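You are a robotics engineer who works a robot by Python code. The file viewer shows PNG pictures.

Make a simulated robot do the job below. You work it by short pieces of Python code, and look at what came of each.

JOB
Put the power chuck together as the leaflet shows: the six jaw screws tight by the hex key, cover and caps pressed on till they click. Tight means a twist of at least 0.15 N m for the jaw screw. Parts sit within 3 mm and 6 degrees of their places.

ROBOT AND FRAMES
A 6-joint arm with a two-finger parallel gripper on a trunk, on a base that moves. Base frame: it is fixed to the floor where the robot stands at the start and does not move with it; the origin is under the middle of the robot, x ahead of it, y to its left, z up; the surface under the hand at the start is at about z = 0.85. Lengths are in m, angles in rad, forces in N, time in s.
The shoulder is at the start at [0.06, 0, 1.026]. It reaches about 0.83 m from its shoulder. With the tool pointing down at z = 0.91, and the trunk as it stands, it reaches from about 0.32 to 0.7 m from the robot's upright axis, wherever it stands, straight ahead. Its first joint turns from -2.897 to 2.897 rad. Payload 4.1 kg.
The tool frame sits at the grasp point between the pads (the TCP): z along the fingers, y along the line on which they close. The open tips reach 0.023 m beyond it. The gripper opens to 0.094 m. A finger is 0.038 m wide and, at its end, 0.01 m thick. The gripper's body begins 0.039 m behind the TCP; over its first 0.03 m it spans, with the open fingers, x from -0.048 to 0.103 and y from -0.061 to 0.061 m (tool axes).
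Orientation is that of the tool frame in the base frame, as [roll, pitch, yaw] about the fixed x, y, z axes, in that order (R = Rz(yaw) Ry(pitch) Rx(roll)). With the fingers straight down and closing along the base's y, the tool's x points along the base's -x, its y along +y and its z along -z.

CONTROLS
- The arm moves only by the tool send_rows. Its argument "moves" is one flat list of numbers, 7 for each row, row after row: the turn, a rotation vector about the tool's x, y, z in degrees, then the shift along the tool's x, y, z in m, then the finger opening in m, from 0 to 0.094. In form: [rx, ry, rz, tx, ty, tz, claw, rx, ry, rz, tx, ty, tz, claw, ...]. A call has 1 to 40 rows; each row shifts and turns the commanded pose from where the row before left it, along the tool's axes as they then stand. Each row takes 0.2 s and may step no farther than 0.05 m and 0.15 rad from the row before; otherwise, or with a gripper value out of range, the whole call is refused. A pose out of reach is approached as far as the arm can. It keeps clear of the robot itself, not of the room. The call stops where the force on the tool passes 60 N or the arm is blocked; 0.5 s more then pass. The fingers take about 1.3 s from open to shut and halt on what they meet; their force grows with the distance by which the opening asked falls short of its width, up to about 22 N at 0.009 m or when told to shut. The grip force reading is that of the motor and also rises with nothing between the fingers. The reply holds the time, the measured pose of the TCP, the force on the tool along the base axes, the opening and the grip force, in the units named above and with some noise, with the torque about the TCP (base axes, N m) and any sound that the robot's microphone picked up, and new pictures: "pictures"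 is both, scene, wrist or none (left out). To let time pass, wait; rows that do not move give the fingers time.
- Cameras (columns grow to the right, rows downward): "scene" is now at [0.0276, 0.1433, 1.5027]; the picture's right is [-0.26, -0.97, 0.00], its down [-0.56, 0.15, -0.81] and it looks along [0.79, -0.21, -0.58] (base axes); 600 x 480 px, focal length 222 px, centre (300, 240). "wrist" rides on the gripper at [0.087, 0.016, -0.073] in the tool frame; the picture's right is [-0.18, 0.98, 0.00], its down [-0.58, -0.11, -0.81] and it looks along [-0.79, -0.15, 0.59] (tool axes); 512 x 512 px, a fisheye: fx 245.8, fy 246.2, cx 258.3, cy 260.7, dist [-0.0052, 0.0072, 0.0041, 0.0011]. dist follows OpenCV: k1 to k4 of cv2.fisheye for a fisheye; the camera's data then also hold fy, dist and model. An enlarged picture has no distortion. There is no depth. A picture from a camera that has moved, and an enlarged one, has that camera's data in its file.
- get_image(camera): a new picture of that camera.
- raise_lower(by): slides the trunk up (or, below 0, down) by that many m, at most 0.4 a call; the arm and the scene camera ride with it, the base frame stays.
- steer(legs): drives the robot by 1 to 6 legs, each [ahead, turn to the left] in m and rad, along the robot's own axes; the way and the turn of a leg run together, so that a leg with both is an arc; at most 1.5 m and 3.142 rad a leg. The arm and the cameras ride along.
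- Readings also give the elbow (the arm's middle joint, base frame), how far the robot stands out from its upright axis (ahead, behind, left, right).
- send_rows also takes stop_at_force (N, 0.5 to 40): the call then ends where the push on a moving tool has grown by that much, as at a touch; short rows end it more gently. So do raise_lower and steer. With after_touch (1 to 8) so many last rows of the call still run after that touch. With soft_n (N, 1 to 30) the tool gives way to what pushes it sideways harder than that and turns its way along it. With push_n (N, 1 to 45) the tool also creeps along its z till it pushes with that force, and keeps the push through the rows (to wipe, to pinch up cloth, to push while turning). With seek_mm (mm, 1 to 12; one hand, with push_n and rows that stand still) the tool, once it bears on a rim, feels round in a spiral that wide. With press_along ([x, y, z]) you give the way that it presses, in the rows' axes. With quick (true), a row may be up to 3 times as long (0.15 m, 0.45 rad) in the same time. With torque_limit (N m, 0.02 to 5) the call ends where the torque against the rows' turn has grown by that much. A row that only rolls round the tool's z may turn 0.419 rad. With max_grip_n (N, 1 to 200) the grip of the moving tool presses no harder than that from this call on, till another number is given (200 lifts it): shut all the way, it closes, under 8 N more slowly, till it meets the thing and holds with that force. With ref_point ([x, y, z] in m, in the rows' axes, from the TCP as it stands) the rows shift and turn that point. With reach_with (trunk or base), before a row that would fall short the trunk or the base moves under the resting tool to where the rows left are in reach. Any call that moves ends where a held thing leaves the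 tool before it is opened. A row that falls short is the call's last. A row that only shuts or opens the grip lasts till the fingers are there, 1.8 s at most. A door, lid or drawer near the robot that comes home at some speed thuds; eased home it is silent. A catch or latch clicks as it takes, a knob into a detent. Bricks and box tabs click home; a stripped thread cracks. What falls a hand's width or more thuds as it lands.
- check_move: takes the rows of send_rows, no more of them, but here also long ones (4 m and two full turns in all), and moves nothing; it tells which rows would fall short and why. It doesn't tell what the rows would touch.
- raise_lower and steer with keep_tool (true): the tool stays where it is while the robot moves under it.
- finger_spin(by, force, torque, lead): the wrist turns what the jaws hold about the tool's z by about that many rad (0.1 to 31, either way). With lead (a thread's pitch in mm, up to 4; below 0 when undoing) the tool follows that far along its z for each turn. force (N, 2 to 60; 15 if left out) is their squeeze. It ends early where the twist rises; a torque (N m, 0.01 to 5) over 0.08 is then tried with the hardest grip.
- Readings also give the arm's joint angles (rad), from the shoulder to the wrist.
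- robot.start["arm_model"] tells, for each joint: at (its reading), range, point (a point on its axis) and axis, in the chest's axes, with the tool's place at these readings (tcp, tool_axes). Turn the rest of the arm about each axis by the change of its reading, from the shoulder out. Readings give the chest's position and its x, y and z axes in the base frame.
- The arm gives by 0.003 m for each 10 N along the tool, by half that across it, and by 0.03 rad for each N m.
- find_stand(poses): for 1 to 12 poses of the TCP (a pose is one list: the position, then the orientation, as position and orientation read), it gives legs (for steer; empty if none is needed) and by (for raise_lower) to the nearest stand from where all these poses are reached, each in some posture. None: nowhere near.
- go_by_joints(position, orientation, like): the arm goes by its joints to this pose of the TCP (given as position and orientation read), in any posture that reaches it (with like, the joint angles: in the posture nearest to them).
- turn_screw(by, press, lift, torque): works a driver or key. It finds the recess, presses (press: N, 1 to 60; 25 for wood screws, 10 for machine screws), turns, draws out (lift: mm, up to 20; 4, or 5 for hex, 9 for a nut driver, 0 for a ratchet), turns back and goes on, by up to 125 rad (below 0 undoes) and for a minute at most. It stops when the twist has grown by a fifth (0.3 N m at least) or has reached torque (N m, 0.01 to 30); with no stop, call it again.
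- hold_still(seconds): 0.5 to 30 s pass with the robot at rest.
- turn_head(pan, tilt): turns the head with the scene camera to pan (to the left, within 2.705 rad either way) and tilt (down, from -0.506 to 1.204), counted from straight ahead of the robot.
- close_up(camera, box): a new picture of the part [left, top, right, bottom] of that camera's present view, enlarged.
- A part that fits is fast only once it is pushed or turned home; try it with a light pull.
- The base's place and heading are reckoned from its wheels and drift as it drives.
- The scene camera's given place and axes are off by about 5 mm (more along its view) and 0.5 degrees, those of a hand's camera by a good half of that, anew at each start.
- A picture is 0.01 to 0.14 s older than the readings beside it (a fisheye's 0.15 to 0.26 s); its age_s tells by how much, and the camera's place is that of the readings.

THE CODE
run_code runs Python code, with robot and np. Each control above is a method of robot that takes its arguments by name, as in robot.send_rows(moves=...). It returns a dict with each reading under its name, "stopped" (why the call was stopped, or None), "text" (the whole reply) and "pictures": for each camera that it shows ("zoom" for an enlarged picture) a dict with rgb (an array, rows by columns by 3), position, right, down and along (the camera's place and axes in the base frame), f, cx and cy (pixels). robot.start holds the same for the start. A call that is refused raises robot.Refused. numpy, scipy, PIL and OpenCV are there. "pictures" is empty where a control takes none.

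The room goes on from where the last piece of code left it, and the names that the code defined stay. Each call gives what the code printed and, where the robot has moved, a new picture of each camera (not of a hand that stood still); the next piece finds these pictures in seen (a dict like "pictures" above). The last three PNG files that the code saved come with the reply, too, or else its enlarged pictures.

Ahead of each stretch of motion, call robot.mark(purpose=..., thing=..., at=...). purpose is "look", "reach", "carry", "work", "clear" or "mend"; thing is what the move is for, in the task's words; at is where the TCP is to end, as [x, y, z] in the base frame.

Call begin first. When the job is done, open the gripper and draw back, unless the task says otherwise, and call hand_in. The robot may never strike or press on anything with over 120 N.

Request:
begin()

```text
The code runs in /workdir/runs/start0.
t: 0.0
position: [0.3199, -0.2663, 1.1006]
orientation: [-3.141, 0.001, 3.141]
contact_force: [0.8, 0.9, 0.5]
torque: [0.01, 0.01, 0.0]
gripper_width: 0.0941
gripper_force: 0.0
joint angles: [0.799, 0.007, 0.0, 1.85, 0.0, 1.285, -0.799]
elbow: [0.085, -0.0264, 1.3409]
trunk travel left (down, up): [-0.456, 0.134]
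robot x, y, heading: [-0.0021, 0.0002, 0.001]
stands out: [0.372, 0.255, 0.273, 0.328]
chest position: [0.0004, -0.0004, 1.0265]
chest axes: [[1.0, 0.0, 0.0], [0.0, 1.0, 0.0], [0.0, 0.0, 1.0]]
head pan, tilt: [-0.258, 0.623]
at 0 s; pictures: scene, wrist
```

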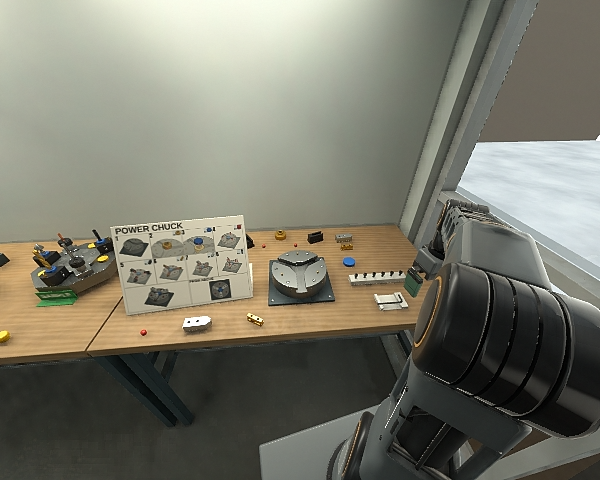

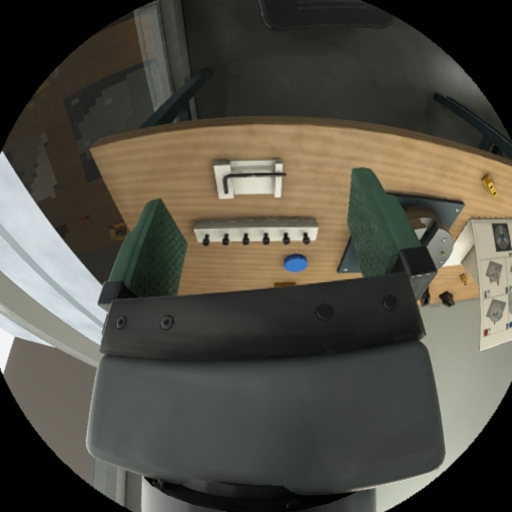

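```python
from PIL import Image
import json
print({k:v for k,v in robot.start.items() if k not in ('pictures','text')})
def cu(cam, box, name):
    r = robot.close_up(camera=cam, box=box)
    p = r['pictures']['zoom']
    Image.fromarray(p['rgb']).save(name)
    print(name, p['rgb'].shape, {k:v for k,v in p.items() if k!='rgb'})
    return p
z1=cu('scene',[105,205,265,325],'z1.png')
z2=cu('scene',[235,215,355,315],'z2.png')
z3=cu('scene',[325,220,435,320],'z3.png')
```

```text
{'stopped': None, 't': 0.0, 'position': [0.3199, -0.2663, 1.1006], 'orientation': [-3.141, 0.001, 3.141], 'contact_force': [0.8, 0.9, 0.5], 'torque': [0.01, 0.01, 0.0], 'gripper_width': 0.0941, 'gripper_force': 0.0, 'joint angles': [0.799, 0.007, 0.0, 1.85, 0.0, 1.285, -0.799], 'elbow': [0.085, -0.0264, 1.3409], 'trunk travel left (down, up)': [-0.456, 0.134], 'robot x, y, heading': [-0.0021, 0.0002, 0.001], 'stands out': [0.372, 0.255, 0.273, 0.328], 'chest position': [0.0004, -0.0004, 1.0265], 'chest axes': [[1.0, 0.0, 0.0], [0.0, 1.0, 0.0], [0.0, 0.0, 1.0]], 'head pan, tilt': [-0.258, 0.623], 'arm_model': {'at': [0.79988, 0.00768, 0.0, 1.84935, 0.0, 1.28439, -0.79988], 'range': [[-2.86234, 2.86234], [-1.46608, 2.05949], [0.0, 0.0], [0.03491, 2.56563], [-2.86234, 2.86234], [-2.00713, 2.00713], [-3.00197, 3.00197]], 'point': [[0.06, 0.0, -0.1608], [0.06, 0.0, 0.0001], [0.0605, -0.0005, 0.0937], [0.087, -0.0277, 0.3119], [0.1661, -0.1092, 0.3162], [0.3192, -0.2669, 0.2515], [0.3192, -0.2669, 0.1815]], 'axis': [[0.0, 0.0, -1.0], [0.7173, 0.6967, 0.0], [0.0, 0.0, 0.0], [0.7173, 0.6967, 0.0], [0.6684, -0.6881, -0.2825], [0.7173, 0.6968, -0.0001], [0.0, -0.0001, -1.0]], 'slides': [False, False, False, False, False, False, False], 'tcp': [0.3192, -0.2669, 0.0745], 'tool_axes': [[-1.0, 0.0, 0.0], [0.0,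 1.0, -0.0001], [0.0, -0.0001, -1.0]]}}
z1.png (480, 600, 3) {'position': array([0.0276, 0.1433, 1.5027]), 'right': array([-0.255, -0.967,  0.   ]), 'down': array([-0.5642,  0.1488, -0.8121]), 'along': array([ 0.7853, -0.2071, -0.5835]), 'f': 832.9, 'cx': 731.2, 'cy': 146.2, 'age_s': 0.043}
z2.png (480, 600, 3) {'position': array([0.0276, 0.1433, 1.5027]), 'right': array([-0.255, -0.967,  0.   ]), 'down': array([-0.5642,  0.1488, -0.8121]), 'along': array([ 0.7853, -0.2071, -0.5835]), 'f': 1066.1, 'cx': 324.0, 'cy': 120.0, 'age_s': 0.043}
z3.png (480, 600, 3) {'position': array([0.0276, 0.1433, 1.5027]), 'right': array([-0.255, -0.967,  0.   ]), 'down': array([-0.5642,  0.1488, -0.8121]), 'along': array([ 0.7853, -0.2071, -0.5835]), 'f': 1066.1, 'cx': -84.0, 'cy': 96.0, 'age_s': 0.043}
at 0 s; pictures: z1.png, z2.png, z3.png
```

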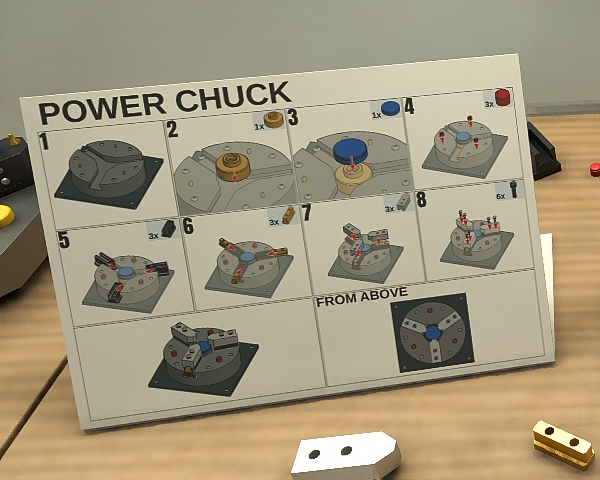

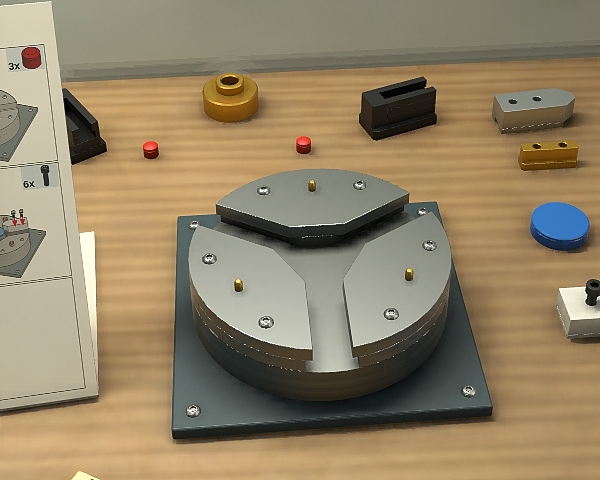

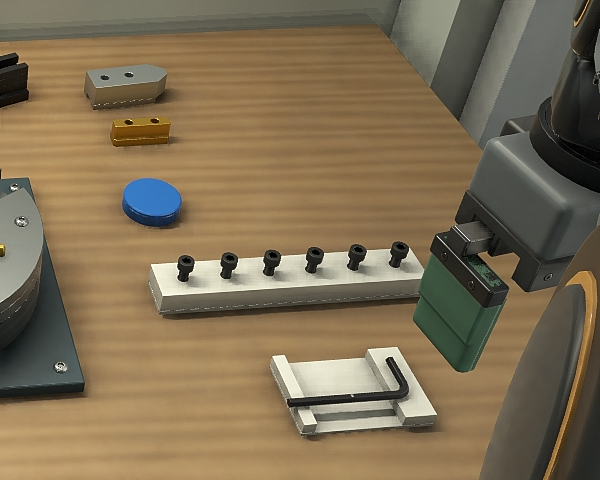

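```python
z1=cu('scene',[110,228,190,292],'z1.png')
z2=cu('scene',[175,222,255,286],'z2.png')
z3=cu('scene',[135,265,240,320],'z3.png')
```

```text
z1.png (480, 600, 3) {'position': array([0.0276, 0.1433, 1.5027]), 'right': array([-0.255, -0.967,  0.   ]), 'down': array([-0.5642,  0.1488, -0.8121]), 'along': array([ 0.7853, -0.2071, -0.5835]), 'f': 1665.8, 'cx': 1425.0, 'cy': 90.0, 'age_s': 0.043}
z2.png (480, 600, 3) {'position': array([0.0276, 0.1433, 1.5027]), 'right': array([-0.255, -0.967,  0.   ]), 'down': array([-0.5642,  0.1488, -0.8121]), 'along': array([ 0.7853, -0.2071, -0.5835]), 'f': 1665.8, 'cx': 937.5, 'cy': 135.0, 'age_s': 0.043}
z3.png (480, 600, 3) {'position': array([0.0276, 0.1433, 1.5027]), 'right': array([-0.255, -0.967,  0.   ]), 'down': array([-0.5642,  0.1488, -0.8121]), 'along': array([ 0.7853, -0.2071, -0.5835]), 'f': 1269.2, 'cx': 942.9, 'cy': -60.0, 'age_s': 0.043}
at 0 s; pictures: z1.png, z2.png, z3.png
```

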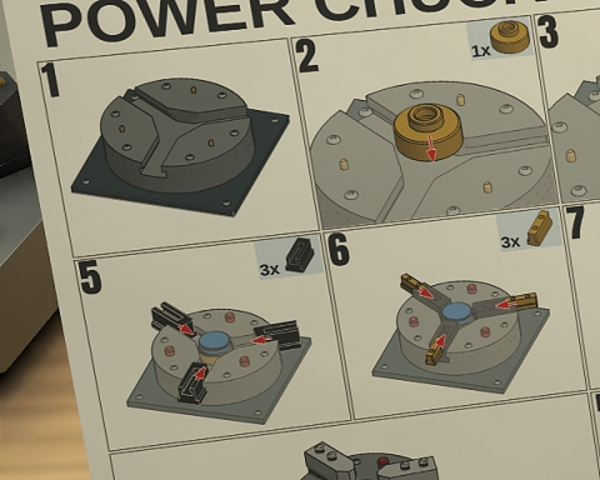

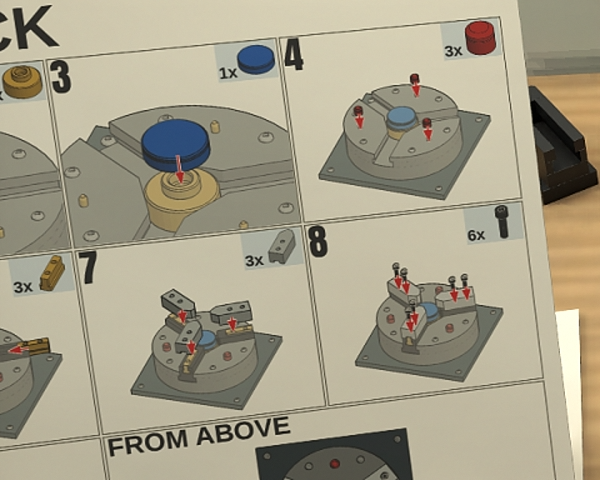

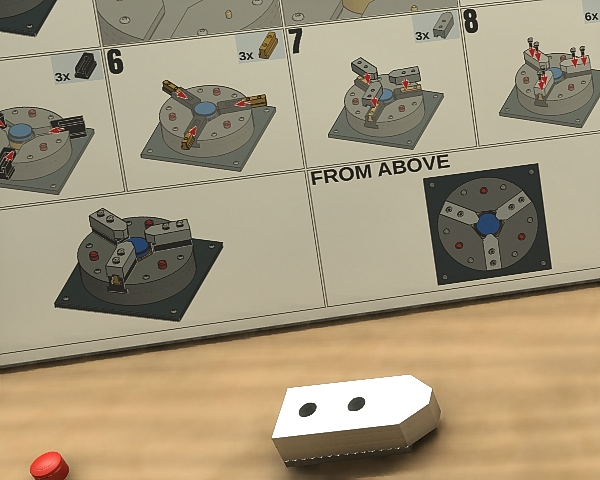

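```python
z1=cu('scene',[140,278,176,312],'z1.png')
z2=cu('scene',[203,274,239,306],'z2.png')
z3=cu('scene',[0,215,135,350],'z3.png')
```

```text
z1.png (480, 600, 3) {'position': array([0.0276, 0.1433, 1.5027]), 'right': array([-0.255, -0.967,  0.   ]), 'down': array([-0.5642,  0.1488, -0.8121]), 'along': array([ 0.7853, -0.2071, -0.5835]), 'f': 3135.7, 'cx': 2304.7, 'cy': -536.5, 'age_s': 0.043}
z2.png (480, 600, 3) {'position': array([0.0276, 0.1433, 1.5027]), 'right': array([-0.255, -0.967,  0.   ]), 'down': array([-0.5642,  0.1488, -0.8121]), 'along': array([ 0.7853, -0.2071, -0.5835]), 'f': 3331.7, 'cx': 1485.0, 'cy': -510.0, 'age_s': 0.043}
z3.png (480, 600, 3) {'position': array([0.0276, 0.1433, 1.5027]), 'right': array([-0.255, -0.967,  0.   ]), 'down': array([-0.5642,  0.1488, -0.8121]), 'along': array([ 0.7853, -0.2071, -0.5835]), 'f': 789.7, 'cx': 1066.7, 'cy': 88.9, 'age_s': 0.043}
at 0 s; pictures: z1.png, z2.png, z3.png
```

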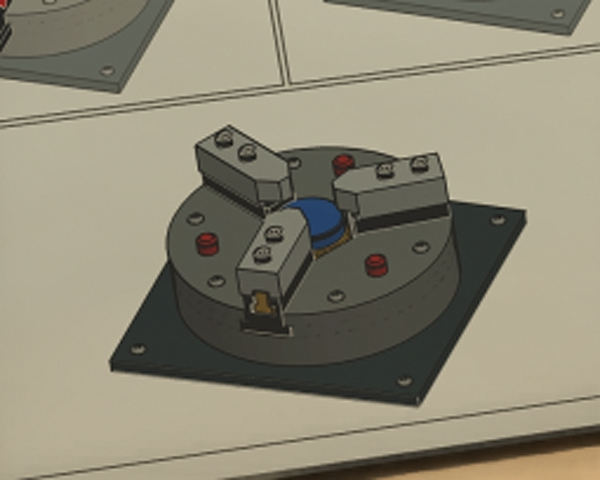

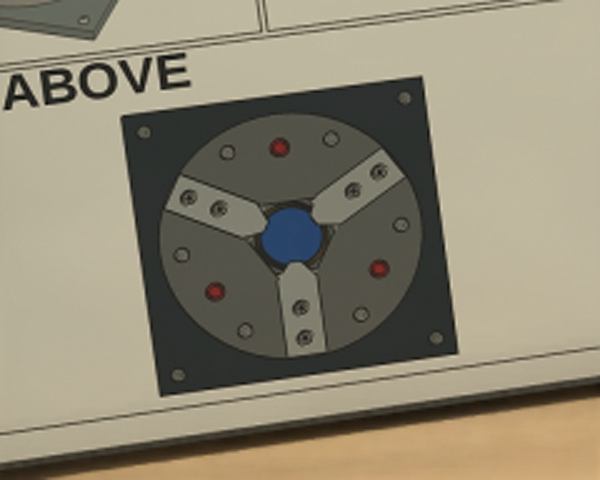

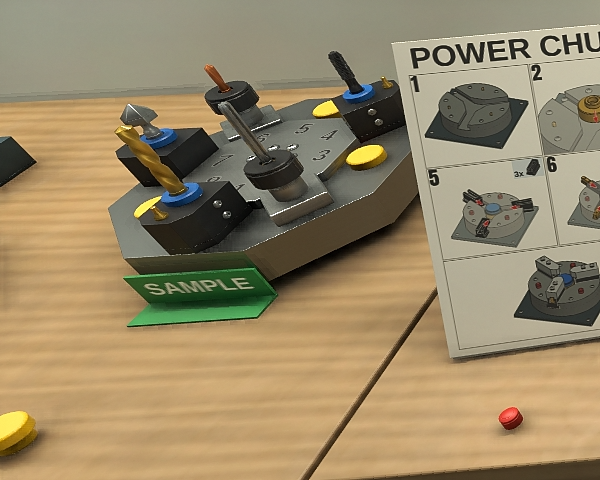

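```python
z1=cu('scene',[120,258,158,290],'z1.png')
z2=cu('scene',[154,255,192,287],'z2.png')
z3=cu('scene',[186,252,224,284],'z3.png')
```

```text
z1.png (480, 600, 3) {'position': array([0.0276, 0.1433, 1.5027]), 'right': array([-0.255, -0.967,  0.   ]), 'down': array([-0.5642,  0.1488, -0.8121]), 'along': array([ 0.7853, -0.2071, -0.5835]), 'f': 3331.7, 'cx': 2715.0, 'cy': -270.0, 'age_s': 0.043}
z2.png (480, 600, 3) {'position': array([0.0276, 0.1433, 1.5027]), 'right': array([-0.255, -0.967,  0.   ]), 'down': array([-0.5642,  0.1488, -0.8121]), 'along': array([ 0.7853, -0.2071, -0.5835]), 'f': 3331.7, 'cx': 2205.0, 'cy': -225.0, 'age_s': 0.043}
z3.png (480, 600, 3) {'position': array([0.0276, 0.1433, 1.5027]), 'right': array([-0.255, -0.967,  0.   ]), 'down': array([-0.5642,  0.1488, -0.8121]), 'along': array([ 0.7853, -0.2071, -0.5835]), 'f': 3331.7, 'cx': 1725.0, 'cy': -180.0, 'age_s': 0.043}
at 0 s; pictures: z1.png, z2.png, z3.png
```

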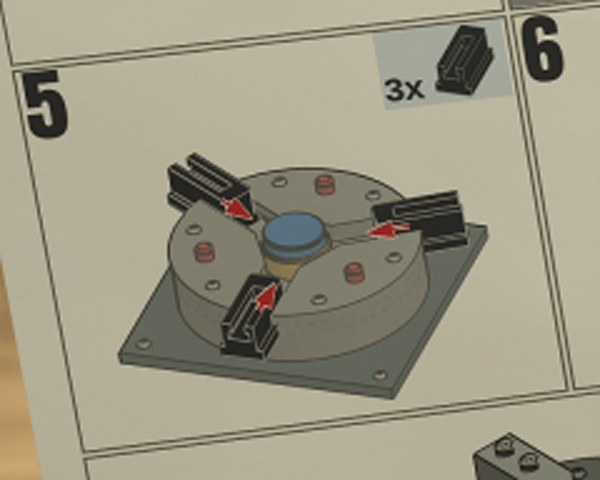

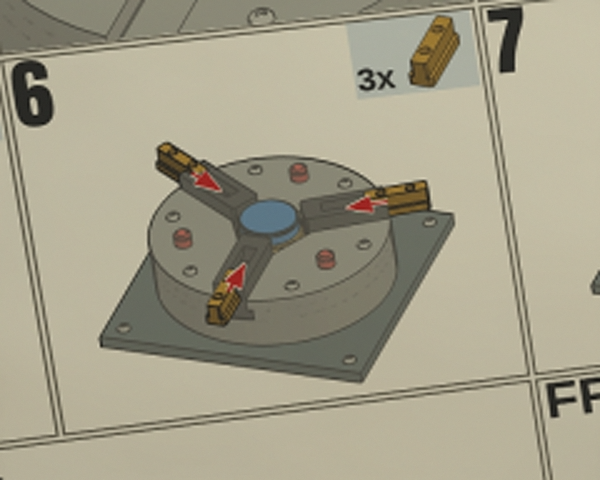

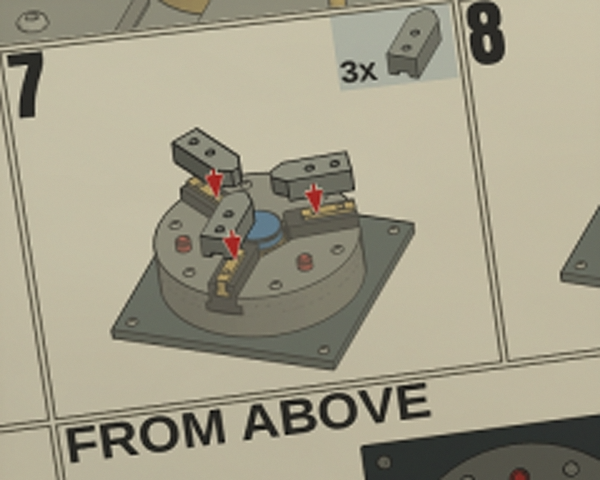

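```python
z1=cu('wrist',[400,200,512,330],'z1.png')
z2=cu('wrist',[70,170,190,290],'z2.png')
z3=cu('wrist',[180,140,340,300],'z3.png')
```

```text
z1.png (512, 512, 3) {'position': array([ 0.2306, -0.2504,  1.1725]), 'right': array([1.846e-01, 9.828e-01, 5.000e-04]), 'down': array([ 0.5812, -0.1096,  0.8063]), 'along': array([ 0.7925, -0.1486, -0.5915]), 'f': 480.8, 'cx': -313.3, 'cy': 240.9, 'age_s': 0.213}
z2.png (512, 512, 3) {'position': array([ 0.2306, -0.2504,  1.1725]), 'right': array([1.846e-01, 9.828e-01, 5.000e-04]), 'down': array([ 0.5812, -0.1096,  0.8063]), 'along': array([ 0.7925, -0.1486, -0.5915]), 'f': 695.8, 'cx': 711.5, 'cy': 374.7, 'age_s': 0.213}
z3.png (512, 512, 3) {'position': array([ 0.2306, -0.2504,  1.1725]), 'right': array([1.846e-01, 9.828e-01, 5.000e-04]), 'down': array([ 0.5812, -0.1096,  0.8063]), 'along': array([ 0.7925, -0.1486, -0.5915]), 'f': 692.8, 'cx': 250.0, 'cy': 390.9, 'age_s': 0.213}
at 0 s; pictures: z1.png, z2.png, z3.png
```

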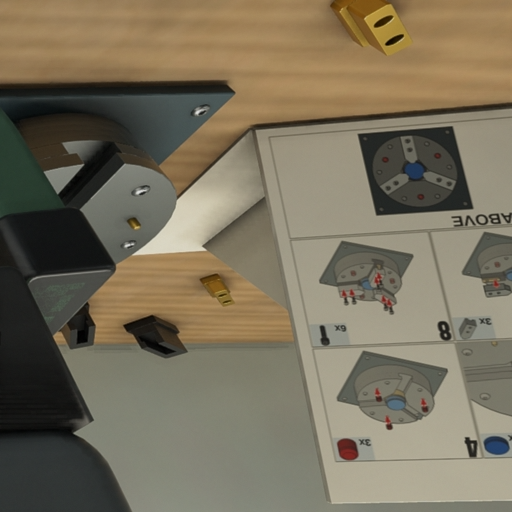

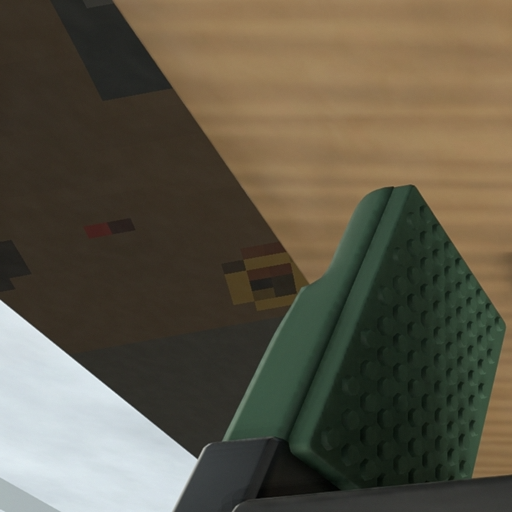

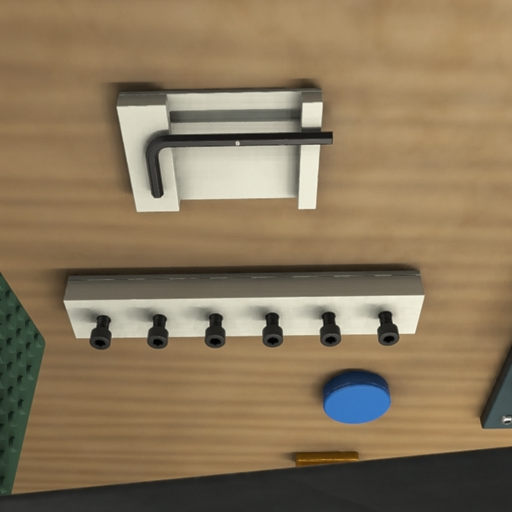

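```python
import cv2, time
from scipy.spatial.transform import Rotation as Rot
np.set_printoptions(precision=4, suppress=True, linewidth=160)
S0=robot.start['pictures']['scene']; W0=robot.start['pictures']['wrist']
print({k:v for k,v in S0.items() if k!='rgb'}); print({k:v for k,v in W0.items() if k!='rgb'})
def ray(p,u,v):
    if p.get('model') and 'fish' in str(p.get('model')):
        K=np.array([[p['f'],0,p['cx']],[0,p['fy'],p['cy']],[0,0,1.]])
        xy=cv2.fisheye.undistortPoints(np.array([[[u,v]]],float),K,np.array(p['dist'],float))[0,0]
    else:
        xy=np.array([(u-p['cx'])/p['f'],(v-p['cy'])/p['f']])
    d=xy[0]*np.array(p['right'])+xy[1]*np.array(p['down'])+np.array(p['along'])
    return np.array(p['position']), d/np.linalg.norm(d)
def onz(p,u,v,z):
    o,d=ray(p,u,v); return o+d*(z-o[2])/d[2]
def tri(*obs):
    A=np.zeros((3,3));b=np.zeros(3);rs=[]
    for p,u,v in obs:
        o,d=ray(p,u,v);M=np.eye(3)-np.outer(d,d);A+=M;b+=M@o;rs.append((o,M))
    x=np.linalg.solve(A,b)
    return x,[float(np.linalg.norm(M@(x-o))) for o,M in rs]
for n,(u,v,z) in dict(chuck=(299,268,.91),hub=(280,235,.86),cap1=(265,246,.855),cap2=(296,245,.855),cap3=(143,333,.855),bj1=(316,237,.86),bj2=(250,241,.86),tj1=(344,238,.86),tj2=(197,324,.86),tn1=(347,247,.86),tn2=(255,319,.86),cover=(349,262,.86),rackL=(349,281,.85),rackR=(408,275,.85),key=(390,302,.87),edge1=(100,355,.85),edge2=(400,332,.85),back1=(260,231,.85),back2=(397,224,.85),leafL=(128,315,.85),leafR=(253,297,.85)).items():
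    print(n,onz(S0,u,v,z))
z1=cu('scene',[368,285,414,317],'z1.png')
z2=cu('wrist',[208,140,294,220],'z2.png')
z3=cu('scene',[238,222,318,262],'z3.png')
```

```text
{'position': array([0.0276, 0.1433, 1.5027]), 'right': array([-0.255, -0.967,  0.   ]), 'down': array([-0.5642,  0.1488, -0.8121]), 'along': array([ 0.7853, -0.2071, -0.5835]), 'f': 222.1, 'cx': 300.0, 'cy': 240.0, 'age_s': 0.043}
{'position': array([ 0.2306, -0.2504,  1.1725]), 'right': array([0.1846, 0.9828, 0.0005]), 'down': array([ 0.5812, -0.1096,  0.8063]), 'along': array([ 0.7925, -0.1486, -0.5915]), 'f': 245.8, 'cx': 258.3, 'cy': 260.7, 'fy': 246.2, 'dist': array([-0.0052,  0.0072,  0.0041,  0.0011]), 'model': 'fisheye', 'age_s': 0.213}
chuck [ 0.6457 -0.0157  0.91  ]
hub [0.9611 0.003  0.86  ]
cap1 [0.8944 0.0891 0.855 ]
cap2 [ 0.8641 -0.0573  0.855 ]
cap3 [0.5391 0.5211 0.855 ]
bj1 [ 0.8971 -0.1696  0.86  ]
bj2 [0.9472 0.1556 0.86  ]
tj1 [ 0.8529 -0.3029  0.86  ]
tj2 [0.5256 0.3581 0.86  ]
tn1 [ 0.7805 -0.2862  0.86  ]
tn2 [0.4964 0.1741 0.86  ]
cover [ 0.6792 -0.2494  0.86  ]
rackL [ 0.5837 -0.2064  0.85  ]
rackR [ 0.5527 -0.4566  0.85  ]
key [ 0.4372 -0.292   0.87  ]
edge1 [0.4975 0.6248 0.85  ]
edge2 [ 0.3375 -0.2688  0.85  ]
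back1 [1.0401 0.0971 0.85  ]
back2 [ 0.916  -0.6526  0.85  ]
leafL [0.6305 0.5938 0.85  ]
leafR [0.6    0.1727 0.85  ]
z1.png (480, 600, 3) {'position': array([0.0276, 0.1433, 1.5027]), 'right': array([-0.255, -0.967,  0.   ]), 'down': array([-0.5642,  0.1488, -0.8121]), 'along': array([ 0.7853, -0.2071, -0.5835]), 'f': 2897.1, 'cx': -887.0, 'cy': -555.7, 'age_s': 0.043}
z2.png (512, 512, 3) {'position': array([ 0.2306, -0.2504,  1.1725]), 'right': array([0.1846, 0.9828, 0.0005]), 'down': array([ 0.5812, -0.1096,  0.8063]), 'along': array([ 0.7925, -0.1486, -0.5915]), 'f': 1325.3, 'cx': 300.0, 'cy': 726.3, 'age_s': 0.213}
z3.png (480, 600, 3) {'position': array([0.0276, 0.1433, 1.5027]), 'right': array([-0.255, -0.967,  0.   ]), 'down': array([-0.5642,  0.1488, -0.8121]), 'along': array([ 0.7853, -0.2071, -0.5835]), 'f': 1665.8, 'cx': 465.0, 'cy': 225.0, 'age_s': 0.043}
at 0 s; pictures: z1.png, z2.png, z3.png
```

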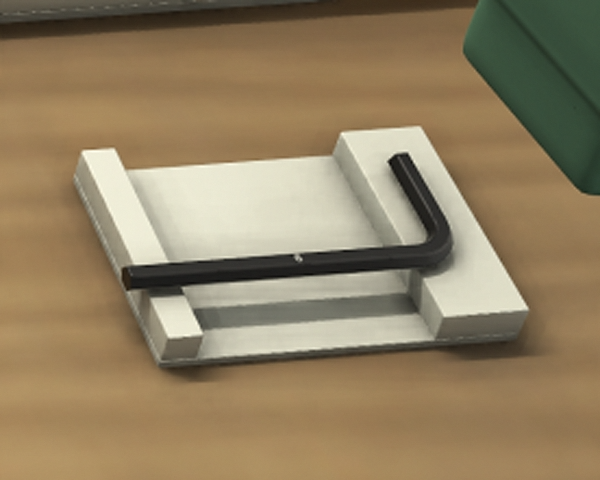

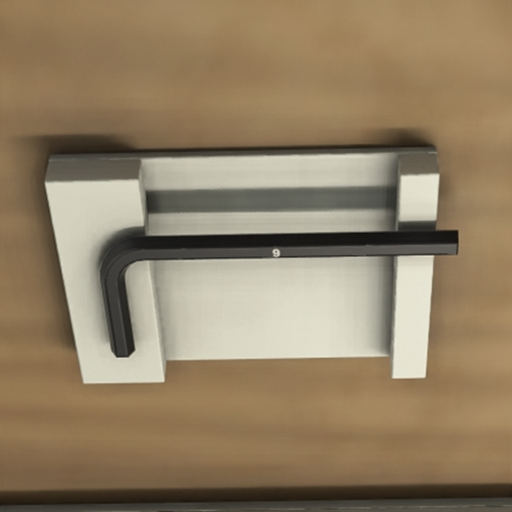

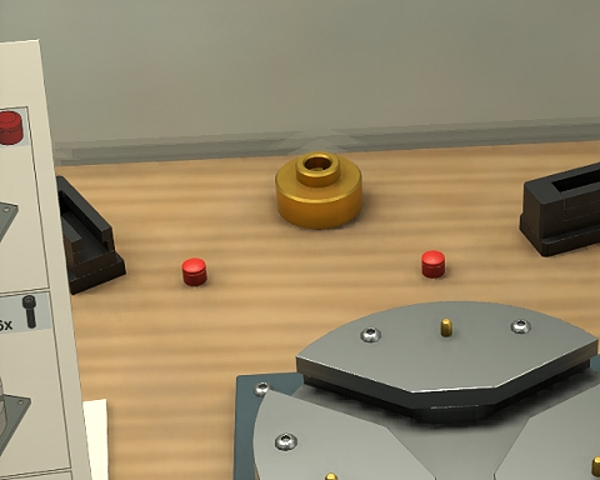

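```python
sA=cu('scene',[105,205,265,325],'a.png')
wA=cu('wrist',[400,200,512,330],'b.png')
sK=z1; wK=z2
print('leaf BR',tri((sA,554,361),(wA,251,127)))
print('leaf TR',tri((sA,519,53),(wA,329,502)))
print('holder corners',tri((sK,420,127),(wK,84,382)),tri((sK,81,152),(wK,425,377)),tri((sK,528,310),(wK,46,181)), tri((sK,166,339),(wK,439,175)))
print('key tip',tri((sK,124,277),(wK,458,242)),'short',tri((sK,397,160),(wK,122,354)))
print('tn3',onz(wA,218,290,.86),'bj',onz(wA,156,336,.865),onz(wA,80,325,.865))
print('stand',onz(wA,203,246,.85),onz(sA,551,234,.85))
print('leaf TL',ray(sA,20,97), 'BL',onz(sA,82,430,.85))
D=[np.pi,0,np.pi]
for P in ([[0.96,0,0.87]],[[0.96,0,0.87],[0.49,0,0.91]],[[0.96,0,0.87],[0.49,0,0.91],[0.437,-0.29,0.87],[0.54,0.52,0.87]]):
    r=robot.find_stand(poses=[p+D for p in P]); print(r['text'] if isinstance(r,dict) else r)
```

```text
a.png (480, 600, 3) {'position': array([0.0276, 0.1433, 1.5027]), 'right': array([-0.255, -0.967,  0.   ]), 'down': array([-0.5642,  0.1488, -0.8121]), 'along': array([ 0.7853, -0.2071, -0.5835]), 'f': 832.9, 'cx': 731.2, 'cy': 146.2, 'age_s': 0.043}
b.png (512, 512, 3) {'position': array([ 0.2306, -0.2504,  1.1725]), 'right': array([0.1846, 0.9828, 0.0005]), 'down': array([ 0.5812, -0.1096,  0.8063]), 'along': array([ 0.7925, -0.1486, -0.5915]), 'f': 480.8, 'cx': -313.3, 'cy': 240.9, 'age_s': 0.213}
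leaf BR (array([0.5923, 0.174 , 0.8524]), [0.003387596643860207, 0.0033875966438602053])
leaf TR (array([0.7383, 0.1619, 1.1171]), [0.002255823863320988, 0.0022558238633209613])
holder corners (array([ 0.4714, -0.3604,  0.8597]), [0.0016772722721005399, 0.001677272272100475]) (array([ 0.487 , -0.2611,  0.8611]), [0.0016100860911920855, 0.0016100860911922878]) (array([ 0.4072, -0.3488,  0.8616]), [0.001954797984247427, 0.001954797984247072]) (array([ 0.4242, -0.2504,  0.8611]), [0.0017478501962338209, 0.001747850196233612])
key tip (array([ 0.4419, -0.2475,  0.8652]), [0.0020873643142434884, 0.0020873643142434247]) short (array([ 0.4618, -0.3457,  0.8616]), [0.0012275032919844412, 0.0012275032919845071])
tn3 [0.8793 0.3187 0.86  ] bj [1.0056 0.3118 0.865 ] [0.9447 0.1843 0.865 ]
stand [0.7826 0.2511 0.85  ] [0.7894 0.1607 0.85  ]
leaf TL (array([0.0276, 0.1433, 1.5027]), array([ 0.7873,  0.4633, -0.4068])) BL [0.6284 0.5965 0.85  ]
legs: [[0.45, 0.0]]
by: -0.2
legs: [[0.0, 0.166], [0.4562, 0.0], [0.0, -0.166]]
by: -0.2
legs: [[0.0, 0.166], [0.4562, 0.0], [0.0, -0.166]]
by: -0.2
at 0 s; pictures: scene, wrist, a.png, b.png
```

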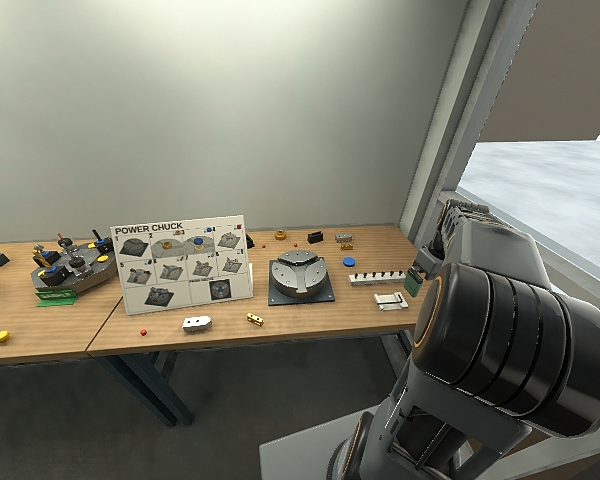

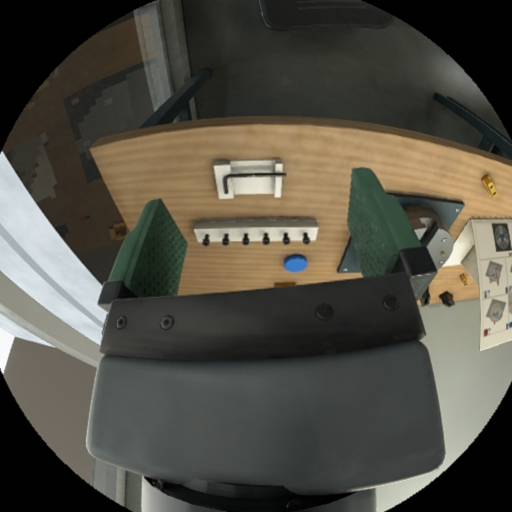

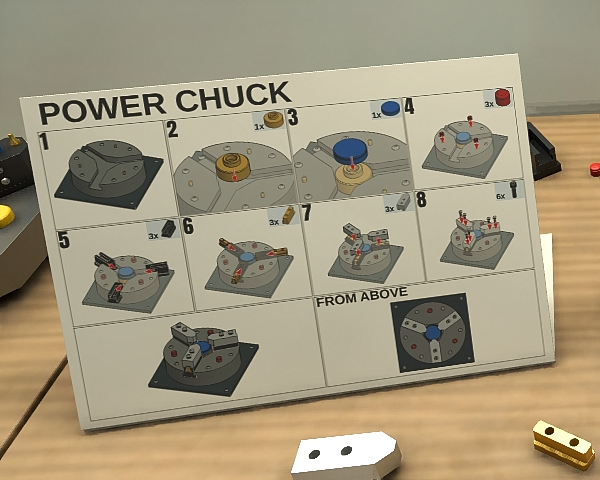

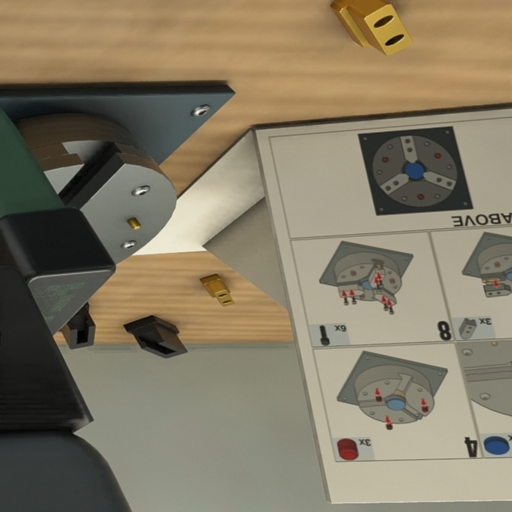

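```python
robot.mark(purpose='look',thing='bench and parts',at=[0.32,-0.266,1.10])
r=robot.turn_head(pan=0.25,tilt=0.95)
S1=r['pictures']['scene']; print({k:v for k,v in S1.items() if k!='rgb'})
```

```text
{'position': array([0.0126, 0.1848, 1.4756]), 'right': array([ 0.2454, -0.9694,  0.    ]), 'down': array([-0.7872, -0.1992, -0.5836]), 'along': array([ 0.5657,  0.1432, -0.8121]), 'f': 222.1, 'cx': 300.0, 'cy': 240.0, 'age_s': 0.054}
at 1 s; pictures: scene, wrist
```

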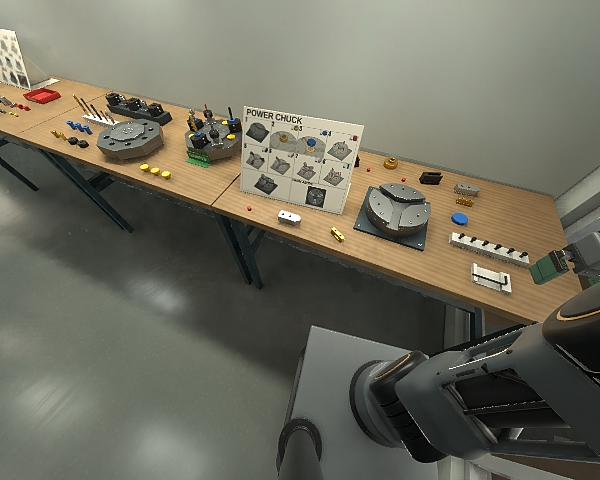

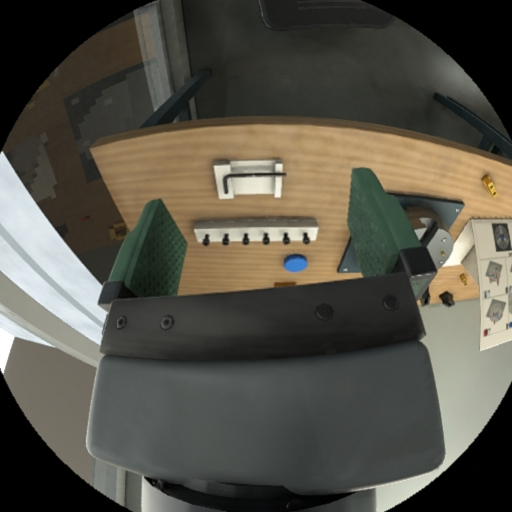

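```python
print('deck corner',tri((S0,260,445),(S1,312,326)))
for z in (0.66,0.7,0.75): print(z,onz(S0,260,445,z),onz(S1,312,326,z),onz(S1,375,340,z),onz(S1,290,420,z))
for u,v in ((212,207),(330,249),(490,306),(553,197),(400,158)): print(onz(S1,u,v,.85))
print('legs',onz(S1,260,288,0),onz(S1,248,282,0))
z1=cu('scene',[260,290,460,480],'z1.png')
z2=cu('wrist',[220,0,420,130],'z2.png')
```

```text
deck corner (array([0.177 , 0.1934, 0.8568]), [0.0010730893932575317, 0.0010730893932575907])
0.66 [0.2239 0.2093 0.66  ] [0.228  0.1956 0.66  ] [ 0.2358 -0.023   0.66  ] [-0.0403  0.2009  0.66  ]
0.7 [0.2145 0.2062 0.7   ] [0.2174 0.195  0.7   ] [ 0.2248 -0.0128  0.7   ] [-0.0377  0.2001  0.7   ]
0.75 [0.2029 0.2022 0.75  ] [0.2042 0.1944 0.75  ] [ 0.2112 -0.0001  0.75  ] [-0.0345  0.1991  0.75  ]
[0.5175 0.6651 0.85  ]
[0.437  0.1879 0.85  ]
[ 0.3565 -0.2883  0.85  ]
[ 0.9053 -0.6407  0.85  ]
[ 1.0264 -0.0456  0.85  ]
legs [ 0.5652  0.6169 -0.    ] [0.5875 0.7167 0.    ]
z1.png (480, 600, 3) {'position': array([0.0126, 0.1848, 1.4756]), 'right': array([ 0.2454, -0.9694,  0.    ]), 'down': array([-0.7872, -0.1992, -0.5836]), 'along': array([ 0.5657,  0.1432, -0.8121]), 'f': 561.1, 'cx': 148.4, 'cy': -126.3, 'age_s': 0.054}
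z2.png (512, 512, 3) {'position': array([ 0.2306, -0.2504,  1.1725]), 'right': array([0.1845, 0.9828, 0.0004]), 'down': array([ 0.5812, -0.1095,  0.8063]), 'along': array([ 0.7925, -0.1486, -0.5914]), 'f': 213.0, 'cx': 55.0, 'cy': 456.6, 'age_s': 0.224}
at 1 s; pictures: z1.png, z2.png
```

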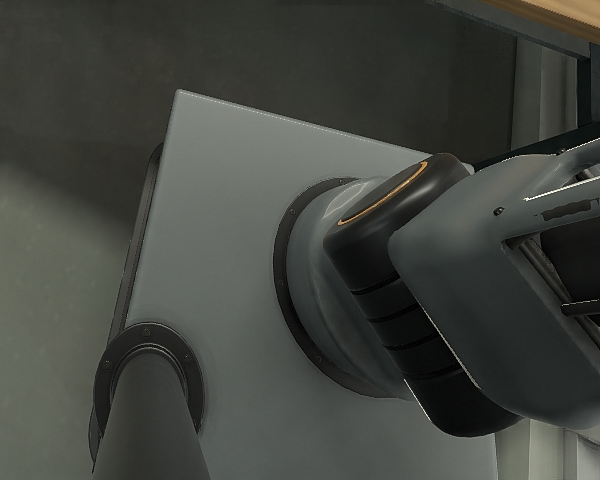

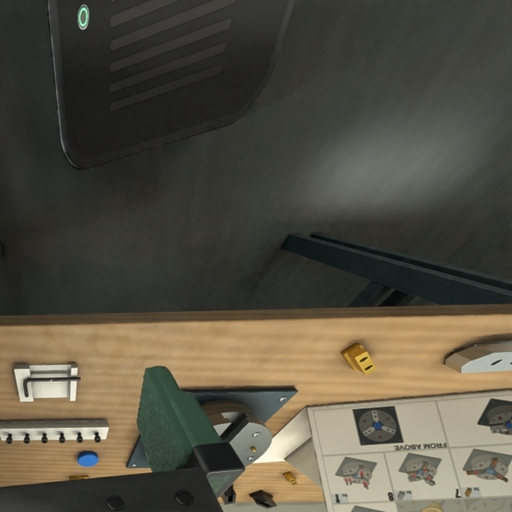

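```python
from scipy.spatial.transform import Slerp
from scipy.optimize import least_squares
AM=robot.start['arm_model']
def Rd(yaw_deg,lean_deg=0):
    # tool down; yaw = direction of tool x (camera side); lean about tool y
    return Rot.from_euler('z',yaw_deg,degrees=True).as_matrix()@np.diag([1.,-1,-1])@Rot.from_euler('y',lean_deg,degrees=True).as_matrix()
class St: pass
st=St(); st.r=r; st.claw=0.094
def upd(r):
    st.r=r; st.p=np.array(r['position']); st.R=Rot.from_euler('xyz',r['orientation']).as_matrix(); return r
upd(r); st.cp=st.p.copy(); st.cR=Rd(180)
def rows_from(poses,p0,R0):
    out=[]
    for p,R,c in poses:
        out+=list(Rot.from_matrix(R0.T@R).as_rotvec(degrees=True))+list(R0.T@(p-p0))+[float(c)]
        p0,R0=p,R
    return [float(x) for x in out]
def plan(wps,v=0.04,w=0.13,rad=0.04,p0=None,R0=None,c0=None,ease=True):
    # wps: (pos,R or None,claw or None); rounded corners, eased ends
    P=[st.cp if p0 is None else np.array(p0,float)];Rs=[st.cR if R0 is None else R0];C=[st.claw if c0 is None else c0]
    for wp in wps:
        P.append(np.array(wp[0],float));Rs.append(wp[1] if len(wp)>1 and wp[1] is not None else Rs[-1]);C.append(wp[2] if len(wp)>2 and wp[2] is not None else C[-1])
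    n=len(P)-1
    L=[np.linalg.norm(P[i+1]-P[i]) for i in range(n)]
    A=[Rot.from_matrix(Rs[i].T@Rs[i+1]).magnitude() for i in range(n)]
    T=np.r_[0,np.cumsum([max(L[i]/v,A[i]/w,1e-3) for i in range(n)])]
    sl=Slerp(T,Rot.from_matrix(np.array(Rs)))
    def lin(t): return np.array([np.interp(t,T,np.array(P)[:,k]) for k in range(3)])
    def pos(t):
        for i in range(1,n):
            a=min(.5*(T[i]-T[i-1]),rad/max(L[i-1],1e-6)*(T[i]-T[i-1]));b=min(.5*(T[i+1]-T[i]),rad/max(L[i],1e-6)*(T[i+1]-T[i]))
            if T[i]-a<t<T[i]+b:
                s=(t-T[i]+a)/(a+b); return (1-s)**2*lin(T[i]-a)+2*s*(1-s)*P[i]+s*s*lin(T[i]+b)
        return lin(t)
    N=int(np.ceil(T[-1]))+(2 if ease and T[-1]>1.5 else 0)
    while True:
        sp=np.ones(N)
        if ease and N>=4: sp[0]=.45;sp[-1]=.3;sp[-2]=.7
        ts=np.minimum(np.cumsum(sp)/sp.sum()*T[-1],T[-1])
        poses=[(pos(t),sl(t).as_matrix(),np.interp(t,T,C)) for t in ts]
        m=np.array(rows_from(poses,P[0],Rs[0])).reshape(-1,7)
        if np.linalg.norm(m[:,3:6],axis=1).max()<0.0495 and np.linalg.norm(m[:,:3],axis=1).max()<8.5: return poses
        N+=1
def show(r):
    print('t',r['t'],'p',r['position'],'rpy',np.round(np.degrees(r['orientation']),2),'F',r['contact_force'],'T',r['torque'],'w',r['gripper_width'],'gf',r['gripper_force'],'stop',r['stopped'])
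    known=('t:','position','orientation','contact_force','torque','gripper_','joint angles','elbow','trunk travel','robot x','stands out','chest','head pan')
    for l in r['text'].split('\n'):
        if l and not l.startswith(known) and not l.startswith('stopped'): print('   >',l)
def run(poses,quiet=False,**kw):
    for i in range(0,len(poses),40):
        ch=poses[i:i+40]
        r=robot.send_rows(moves=rows_from(ch,st.cp,st.cR),**kw); upd(r)
        st.claw=ch[-1][2]
        if r['stopped'] or 'push_n' in kw or 'soft_n' in kw:
            st.cp=st.p.copy(); st.cR=st.R.copy() if 'soft_n' in kw else ch[-1][1]
            if r['stopped']: break
        else: st.cp,st.cR=ch[-1][0].copy(),ch[-1][1]
    if not quiet: show(r); print('   err mm',np.round((st.p-st.cp)*1e3,2),'deg',np.round(Rot.from_matrix(st.R@st.cR.T).as_rotvec(degrees=True),2),'q',r['joint angles'])
    return r
def chk(poses):
    out=robot.check_move(moves=rows_from(poses[:40],st.cp,st.cR)); print(out['text'] if isinstance(out,dict) else out); return out
def fk(q):
    T=np.eye(4);pts=[]
    for i in range(7):
        ax=np.array(AM['axis'][i]);pt=np.array(AM['point'][i])
        pts.append(T[:3,:3]@pt+T[:3,3])
        if np.linalg.norm(ax)<.5: continue
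        Rm=Rot.from_rotvec(ax/np.linalg.norm(ax)*(q[i]-AM['at'][i])).as_matrix()
        Ti=np.eye(4);Ti[:3,:3]=Rm;Ti[:3,3]=pt-Rm@pt;T=T@Ti
    return T[:3,:3]@np.array(AM['tcp'])+T[:3,3],T[:3,:3]@np.array(AM['tool_axes']).T,np.array(pts)
def ik(p,R,chest,head,q0=None):
    Rc=Rot.from_euler('z',head).as_matrix();pl=Rc.T@(np.array(p)-np.array(chest));Rl=Rc.T@R
    idx=[0,1,3,4,5,6];rg=np.array(AM['range'])[idx]
    j1=-np.arctan2(pl[1],pl[0]-.06);yaw=np.arctan2(Rl[1,0],Rl[0,0]);j7=(np.pi-j1-yaw+np.pi)%(2*np.pi)-np.pi
    x0=np.clip([j1,.7,1.4,0,1.0,j7] if q0 is None else np.array(q0)[idx],rg[:,0]+1e-3,rg[:,1]-1e-3)
    def f(x):
        q=np.zeros(7);q[idx]=x;a,b,_=fk(q);return np.r_[a-pl,.2*Rot.from_matrix(b@Rl.T).as_rotvec()]
    s=least_squares(f,x0,bounds=(rg[:,0],rg[:,1]));q=np.zeros(7);q[idx]=s.x
    return q,np.linalg.norm(s.fun),(Rc@fk(q)[2].T).T+np.array(chest)
print(ik(st.p,st.R,r['chest position'],0))
o=chk(plan([([0.36,-0.24,1.10],Rd(275))])); print(o if isinstance(o,dict) and len(str(o))<600 else '')
for rr in (0.30,0.32,0.68,0.70,0.71,0.72):
    print(rr,ik([rr,0,0.885],Rd(180),[0,0,1.16],0)[:2])
```

```text
(array([ 0.7978,  0.006 ,  0.    ,  1.8525,  0.0004,  1.2819, -0.7973]), np.float64(1.496299897502017e-13), array([[ 0.0604, -0.0004,  0.8657],
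       [ 0.0604, -0.0004,  1.0266],
       [ 0.0608, -0.0008,  1.1202],
       [ 0.0871, -0.0277,  1.3385],
       [ 0.1664, -0.109 ,  1.3426],
       [ 0.3197, -0.2663,  1.2776],
       [ 0.3198, -0.2663,  1.2076]]))
every row is in reach
{'stopped': None, 'text': 'every row is in reach', 'every row is in reach': '', 'pictures': {}}
0.3 (array([-0.0001,  0.5917,  0.    ,  2.551 ,  0.0579, -0.0012, -0.0578]), np.float64(6.860955474620566e-11))
0.32 (array([-0.0001,  0.6029,  0.    ,  2.4882, -0.0013,  0.0505,  0.0015]), np.float64(2.2336997530880383e-11))
0.68 (array([-0.0001,  1.3219,  0.    ,  0.7813,  0.0001,  1.0383,  0.0001]), np.float64(1.3191034011979763e-09))
0.7 (array([-0.0001,  1.4722,  0.    ,  0.4828,  0.0001,  1.1865,  0.0001]), np.float64(4.019622607919018e-09))
0.71 (array([-0.0001,  1.6053,  0.    ,  0.2227,  0.0001,  1.3026,  0.0001]), np.float64(0.003298445639001328))
0.72 (array([-0.0001,  1.6041,  0.    ,  0.2228,  0.0001,  1.2793,  0.0001]), np.float64(0.010751841978936976))
at 1 s; pictures: scene, wrist
```

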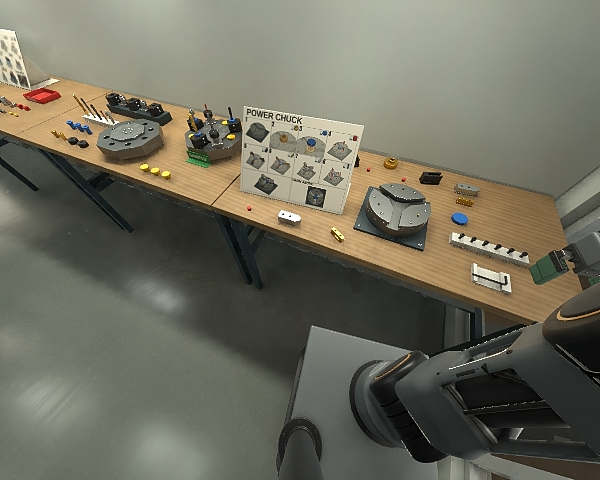

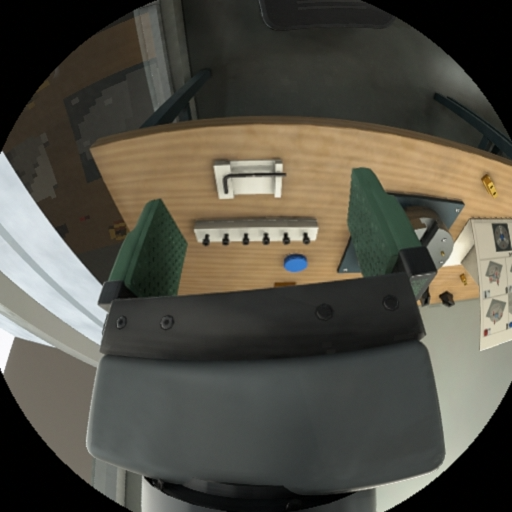

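```python
LIB={}
def cz(cam,box,name,save=True):
    p=dict(robot.close_up(camera=cam,box=[float(b) for b in box])['pictures']['zoom'])
    p['tp']=st.p.copy();p['tR']=st.R.copy();p['cam']=cam;p['odo']=np.array(st.r['robot x, y, heading']);LIB[name]=p
    if save: Image.fromarray(p['rgb']).save(name+'.png')
    return p
cz('wrist',[208,140,294,226],'w0key',False);cz('wrist',[185,200,271,286],'w0rackA',False);cz('wrist',[245,200,331,286],'w0rackB',False)
cz('wrist',[100,170,220,300],'w0fA',False);cz('wrist',[320,155,450,290],'w0fB',False)
cz('scene',[350,170,445,255],'s1chuck',False)
robot.mark(purpose='reach',thing='brass hub',at=[0.34,-0.22,1.10])
r=upd(robot.raise_lower(by=0.13,keep_tool=True));show(r);print(r['chest position'],r['trunk travel left (down, up)'])
st.cp=st.p.copy()
r=run(plan([([0.34,-0.22,1.10],Rd(280))]))
```

```text
t 3.8 p [0.3194, -0.2661, 1.1001] rpy [-179.97    0.06  179.97] F [0.3, -0.7, 0.4] T [-0.01, -0.03, -0.01] w 0.0941 gf 0.0 stop None
[0.0004, 0.0, 1.1531] [-0.586, 0.004]
t 7.2 p [0.3409, -0.222, 1.1015] rpy [179.91   0.17 -79.87] F [0.0, 0.8, 0.5] T [0.01, -0.02, 0.0] w 0.0941 gf 0.0 stop None
   > joints allow a turn about the tool's z of: [5.411, -0.524]
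   err mm [ 0.9 -2.   1.5] deg [0.15 0.12 0.13] q [0.668, 0.112, 0.0, 2.133, 0.0, 0.901, -2.414]
at 7 s; pictures: scene, wrist, 035_zoom.png, 036_zoom.png, 037_zoom.png
```

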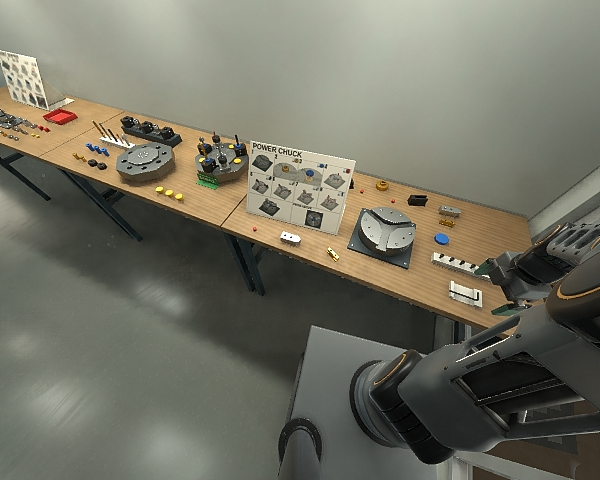

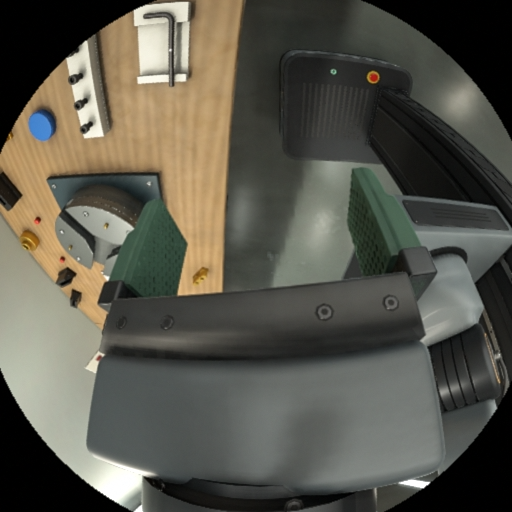

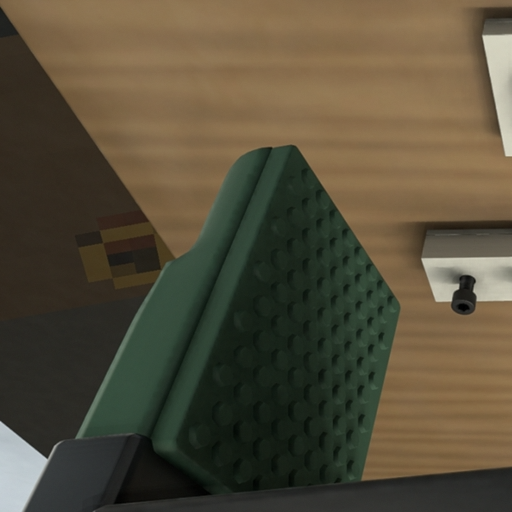

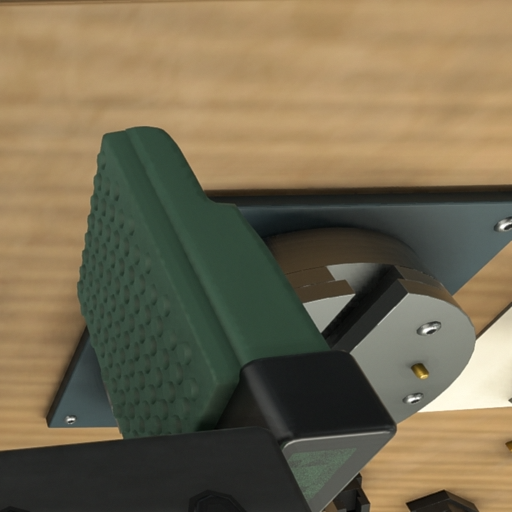

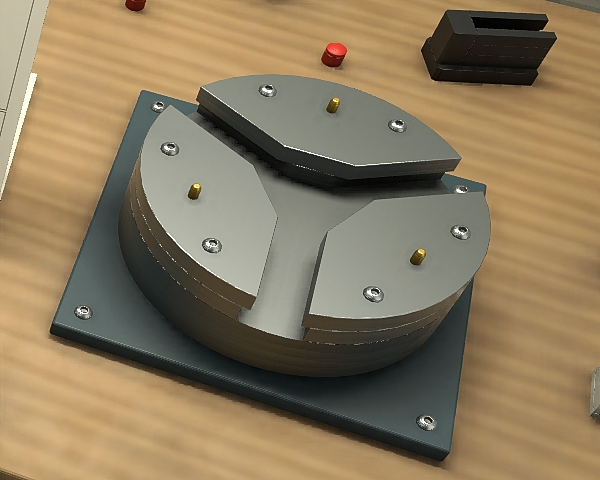

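```python
W1=dict(seen['wrist']);W1['tp']=st.p.copy();W1['tR']=st.R.copy();LIB['W1']=W1
print({k:v for k,v in W1.items() if k!='rgb'})
cz('wrist',[340,70,512,290],'w1deck');cz('wrist',[120,0,210,95],'w1key');cz('wrist',[30,165,170,290],'w1chuck')
cz('wrist',[30,40,130,145],'w1rack',False)
```

```text
{'position': array([ 0.338 , -0.3103,  1.1728]), 'right': array([-0.9999,  0.0092,  0.0036]), 'down': array([0.0083, 0.5888, 0.8083]), 'along': array([ 0.0053,  0.8082, -0.5888]), 'f': 245.8, 'cx': 258.3, 'cy': 260.7, 'fy': 246.2, 'dist': array([-0.0052,  0.0072,  0.0041,  0.0011]), 'model': 'fisheye', 'age_s': 0.212, 'tp': array([ 0.3409, -0.222 ,  1.1015]), 'tR': array([[ 0.1759, -0.9844, -0.0021],
       [-0.9844, -0.1759,  0.0027],
       [-0.003 ,  0.0016, -1.    ]])}
at 7 s; pictures: w1deck.png, w1key.png, w1chuck.png
```

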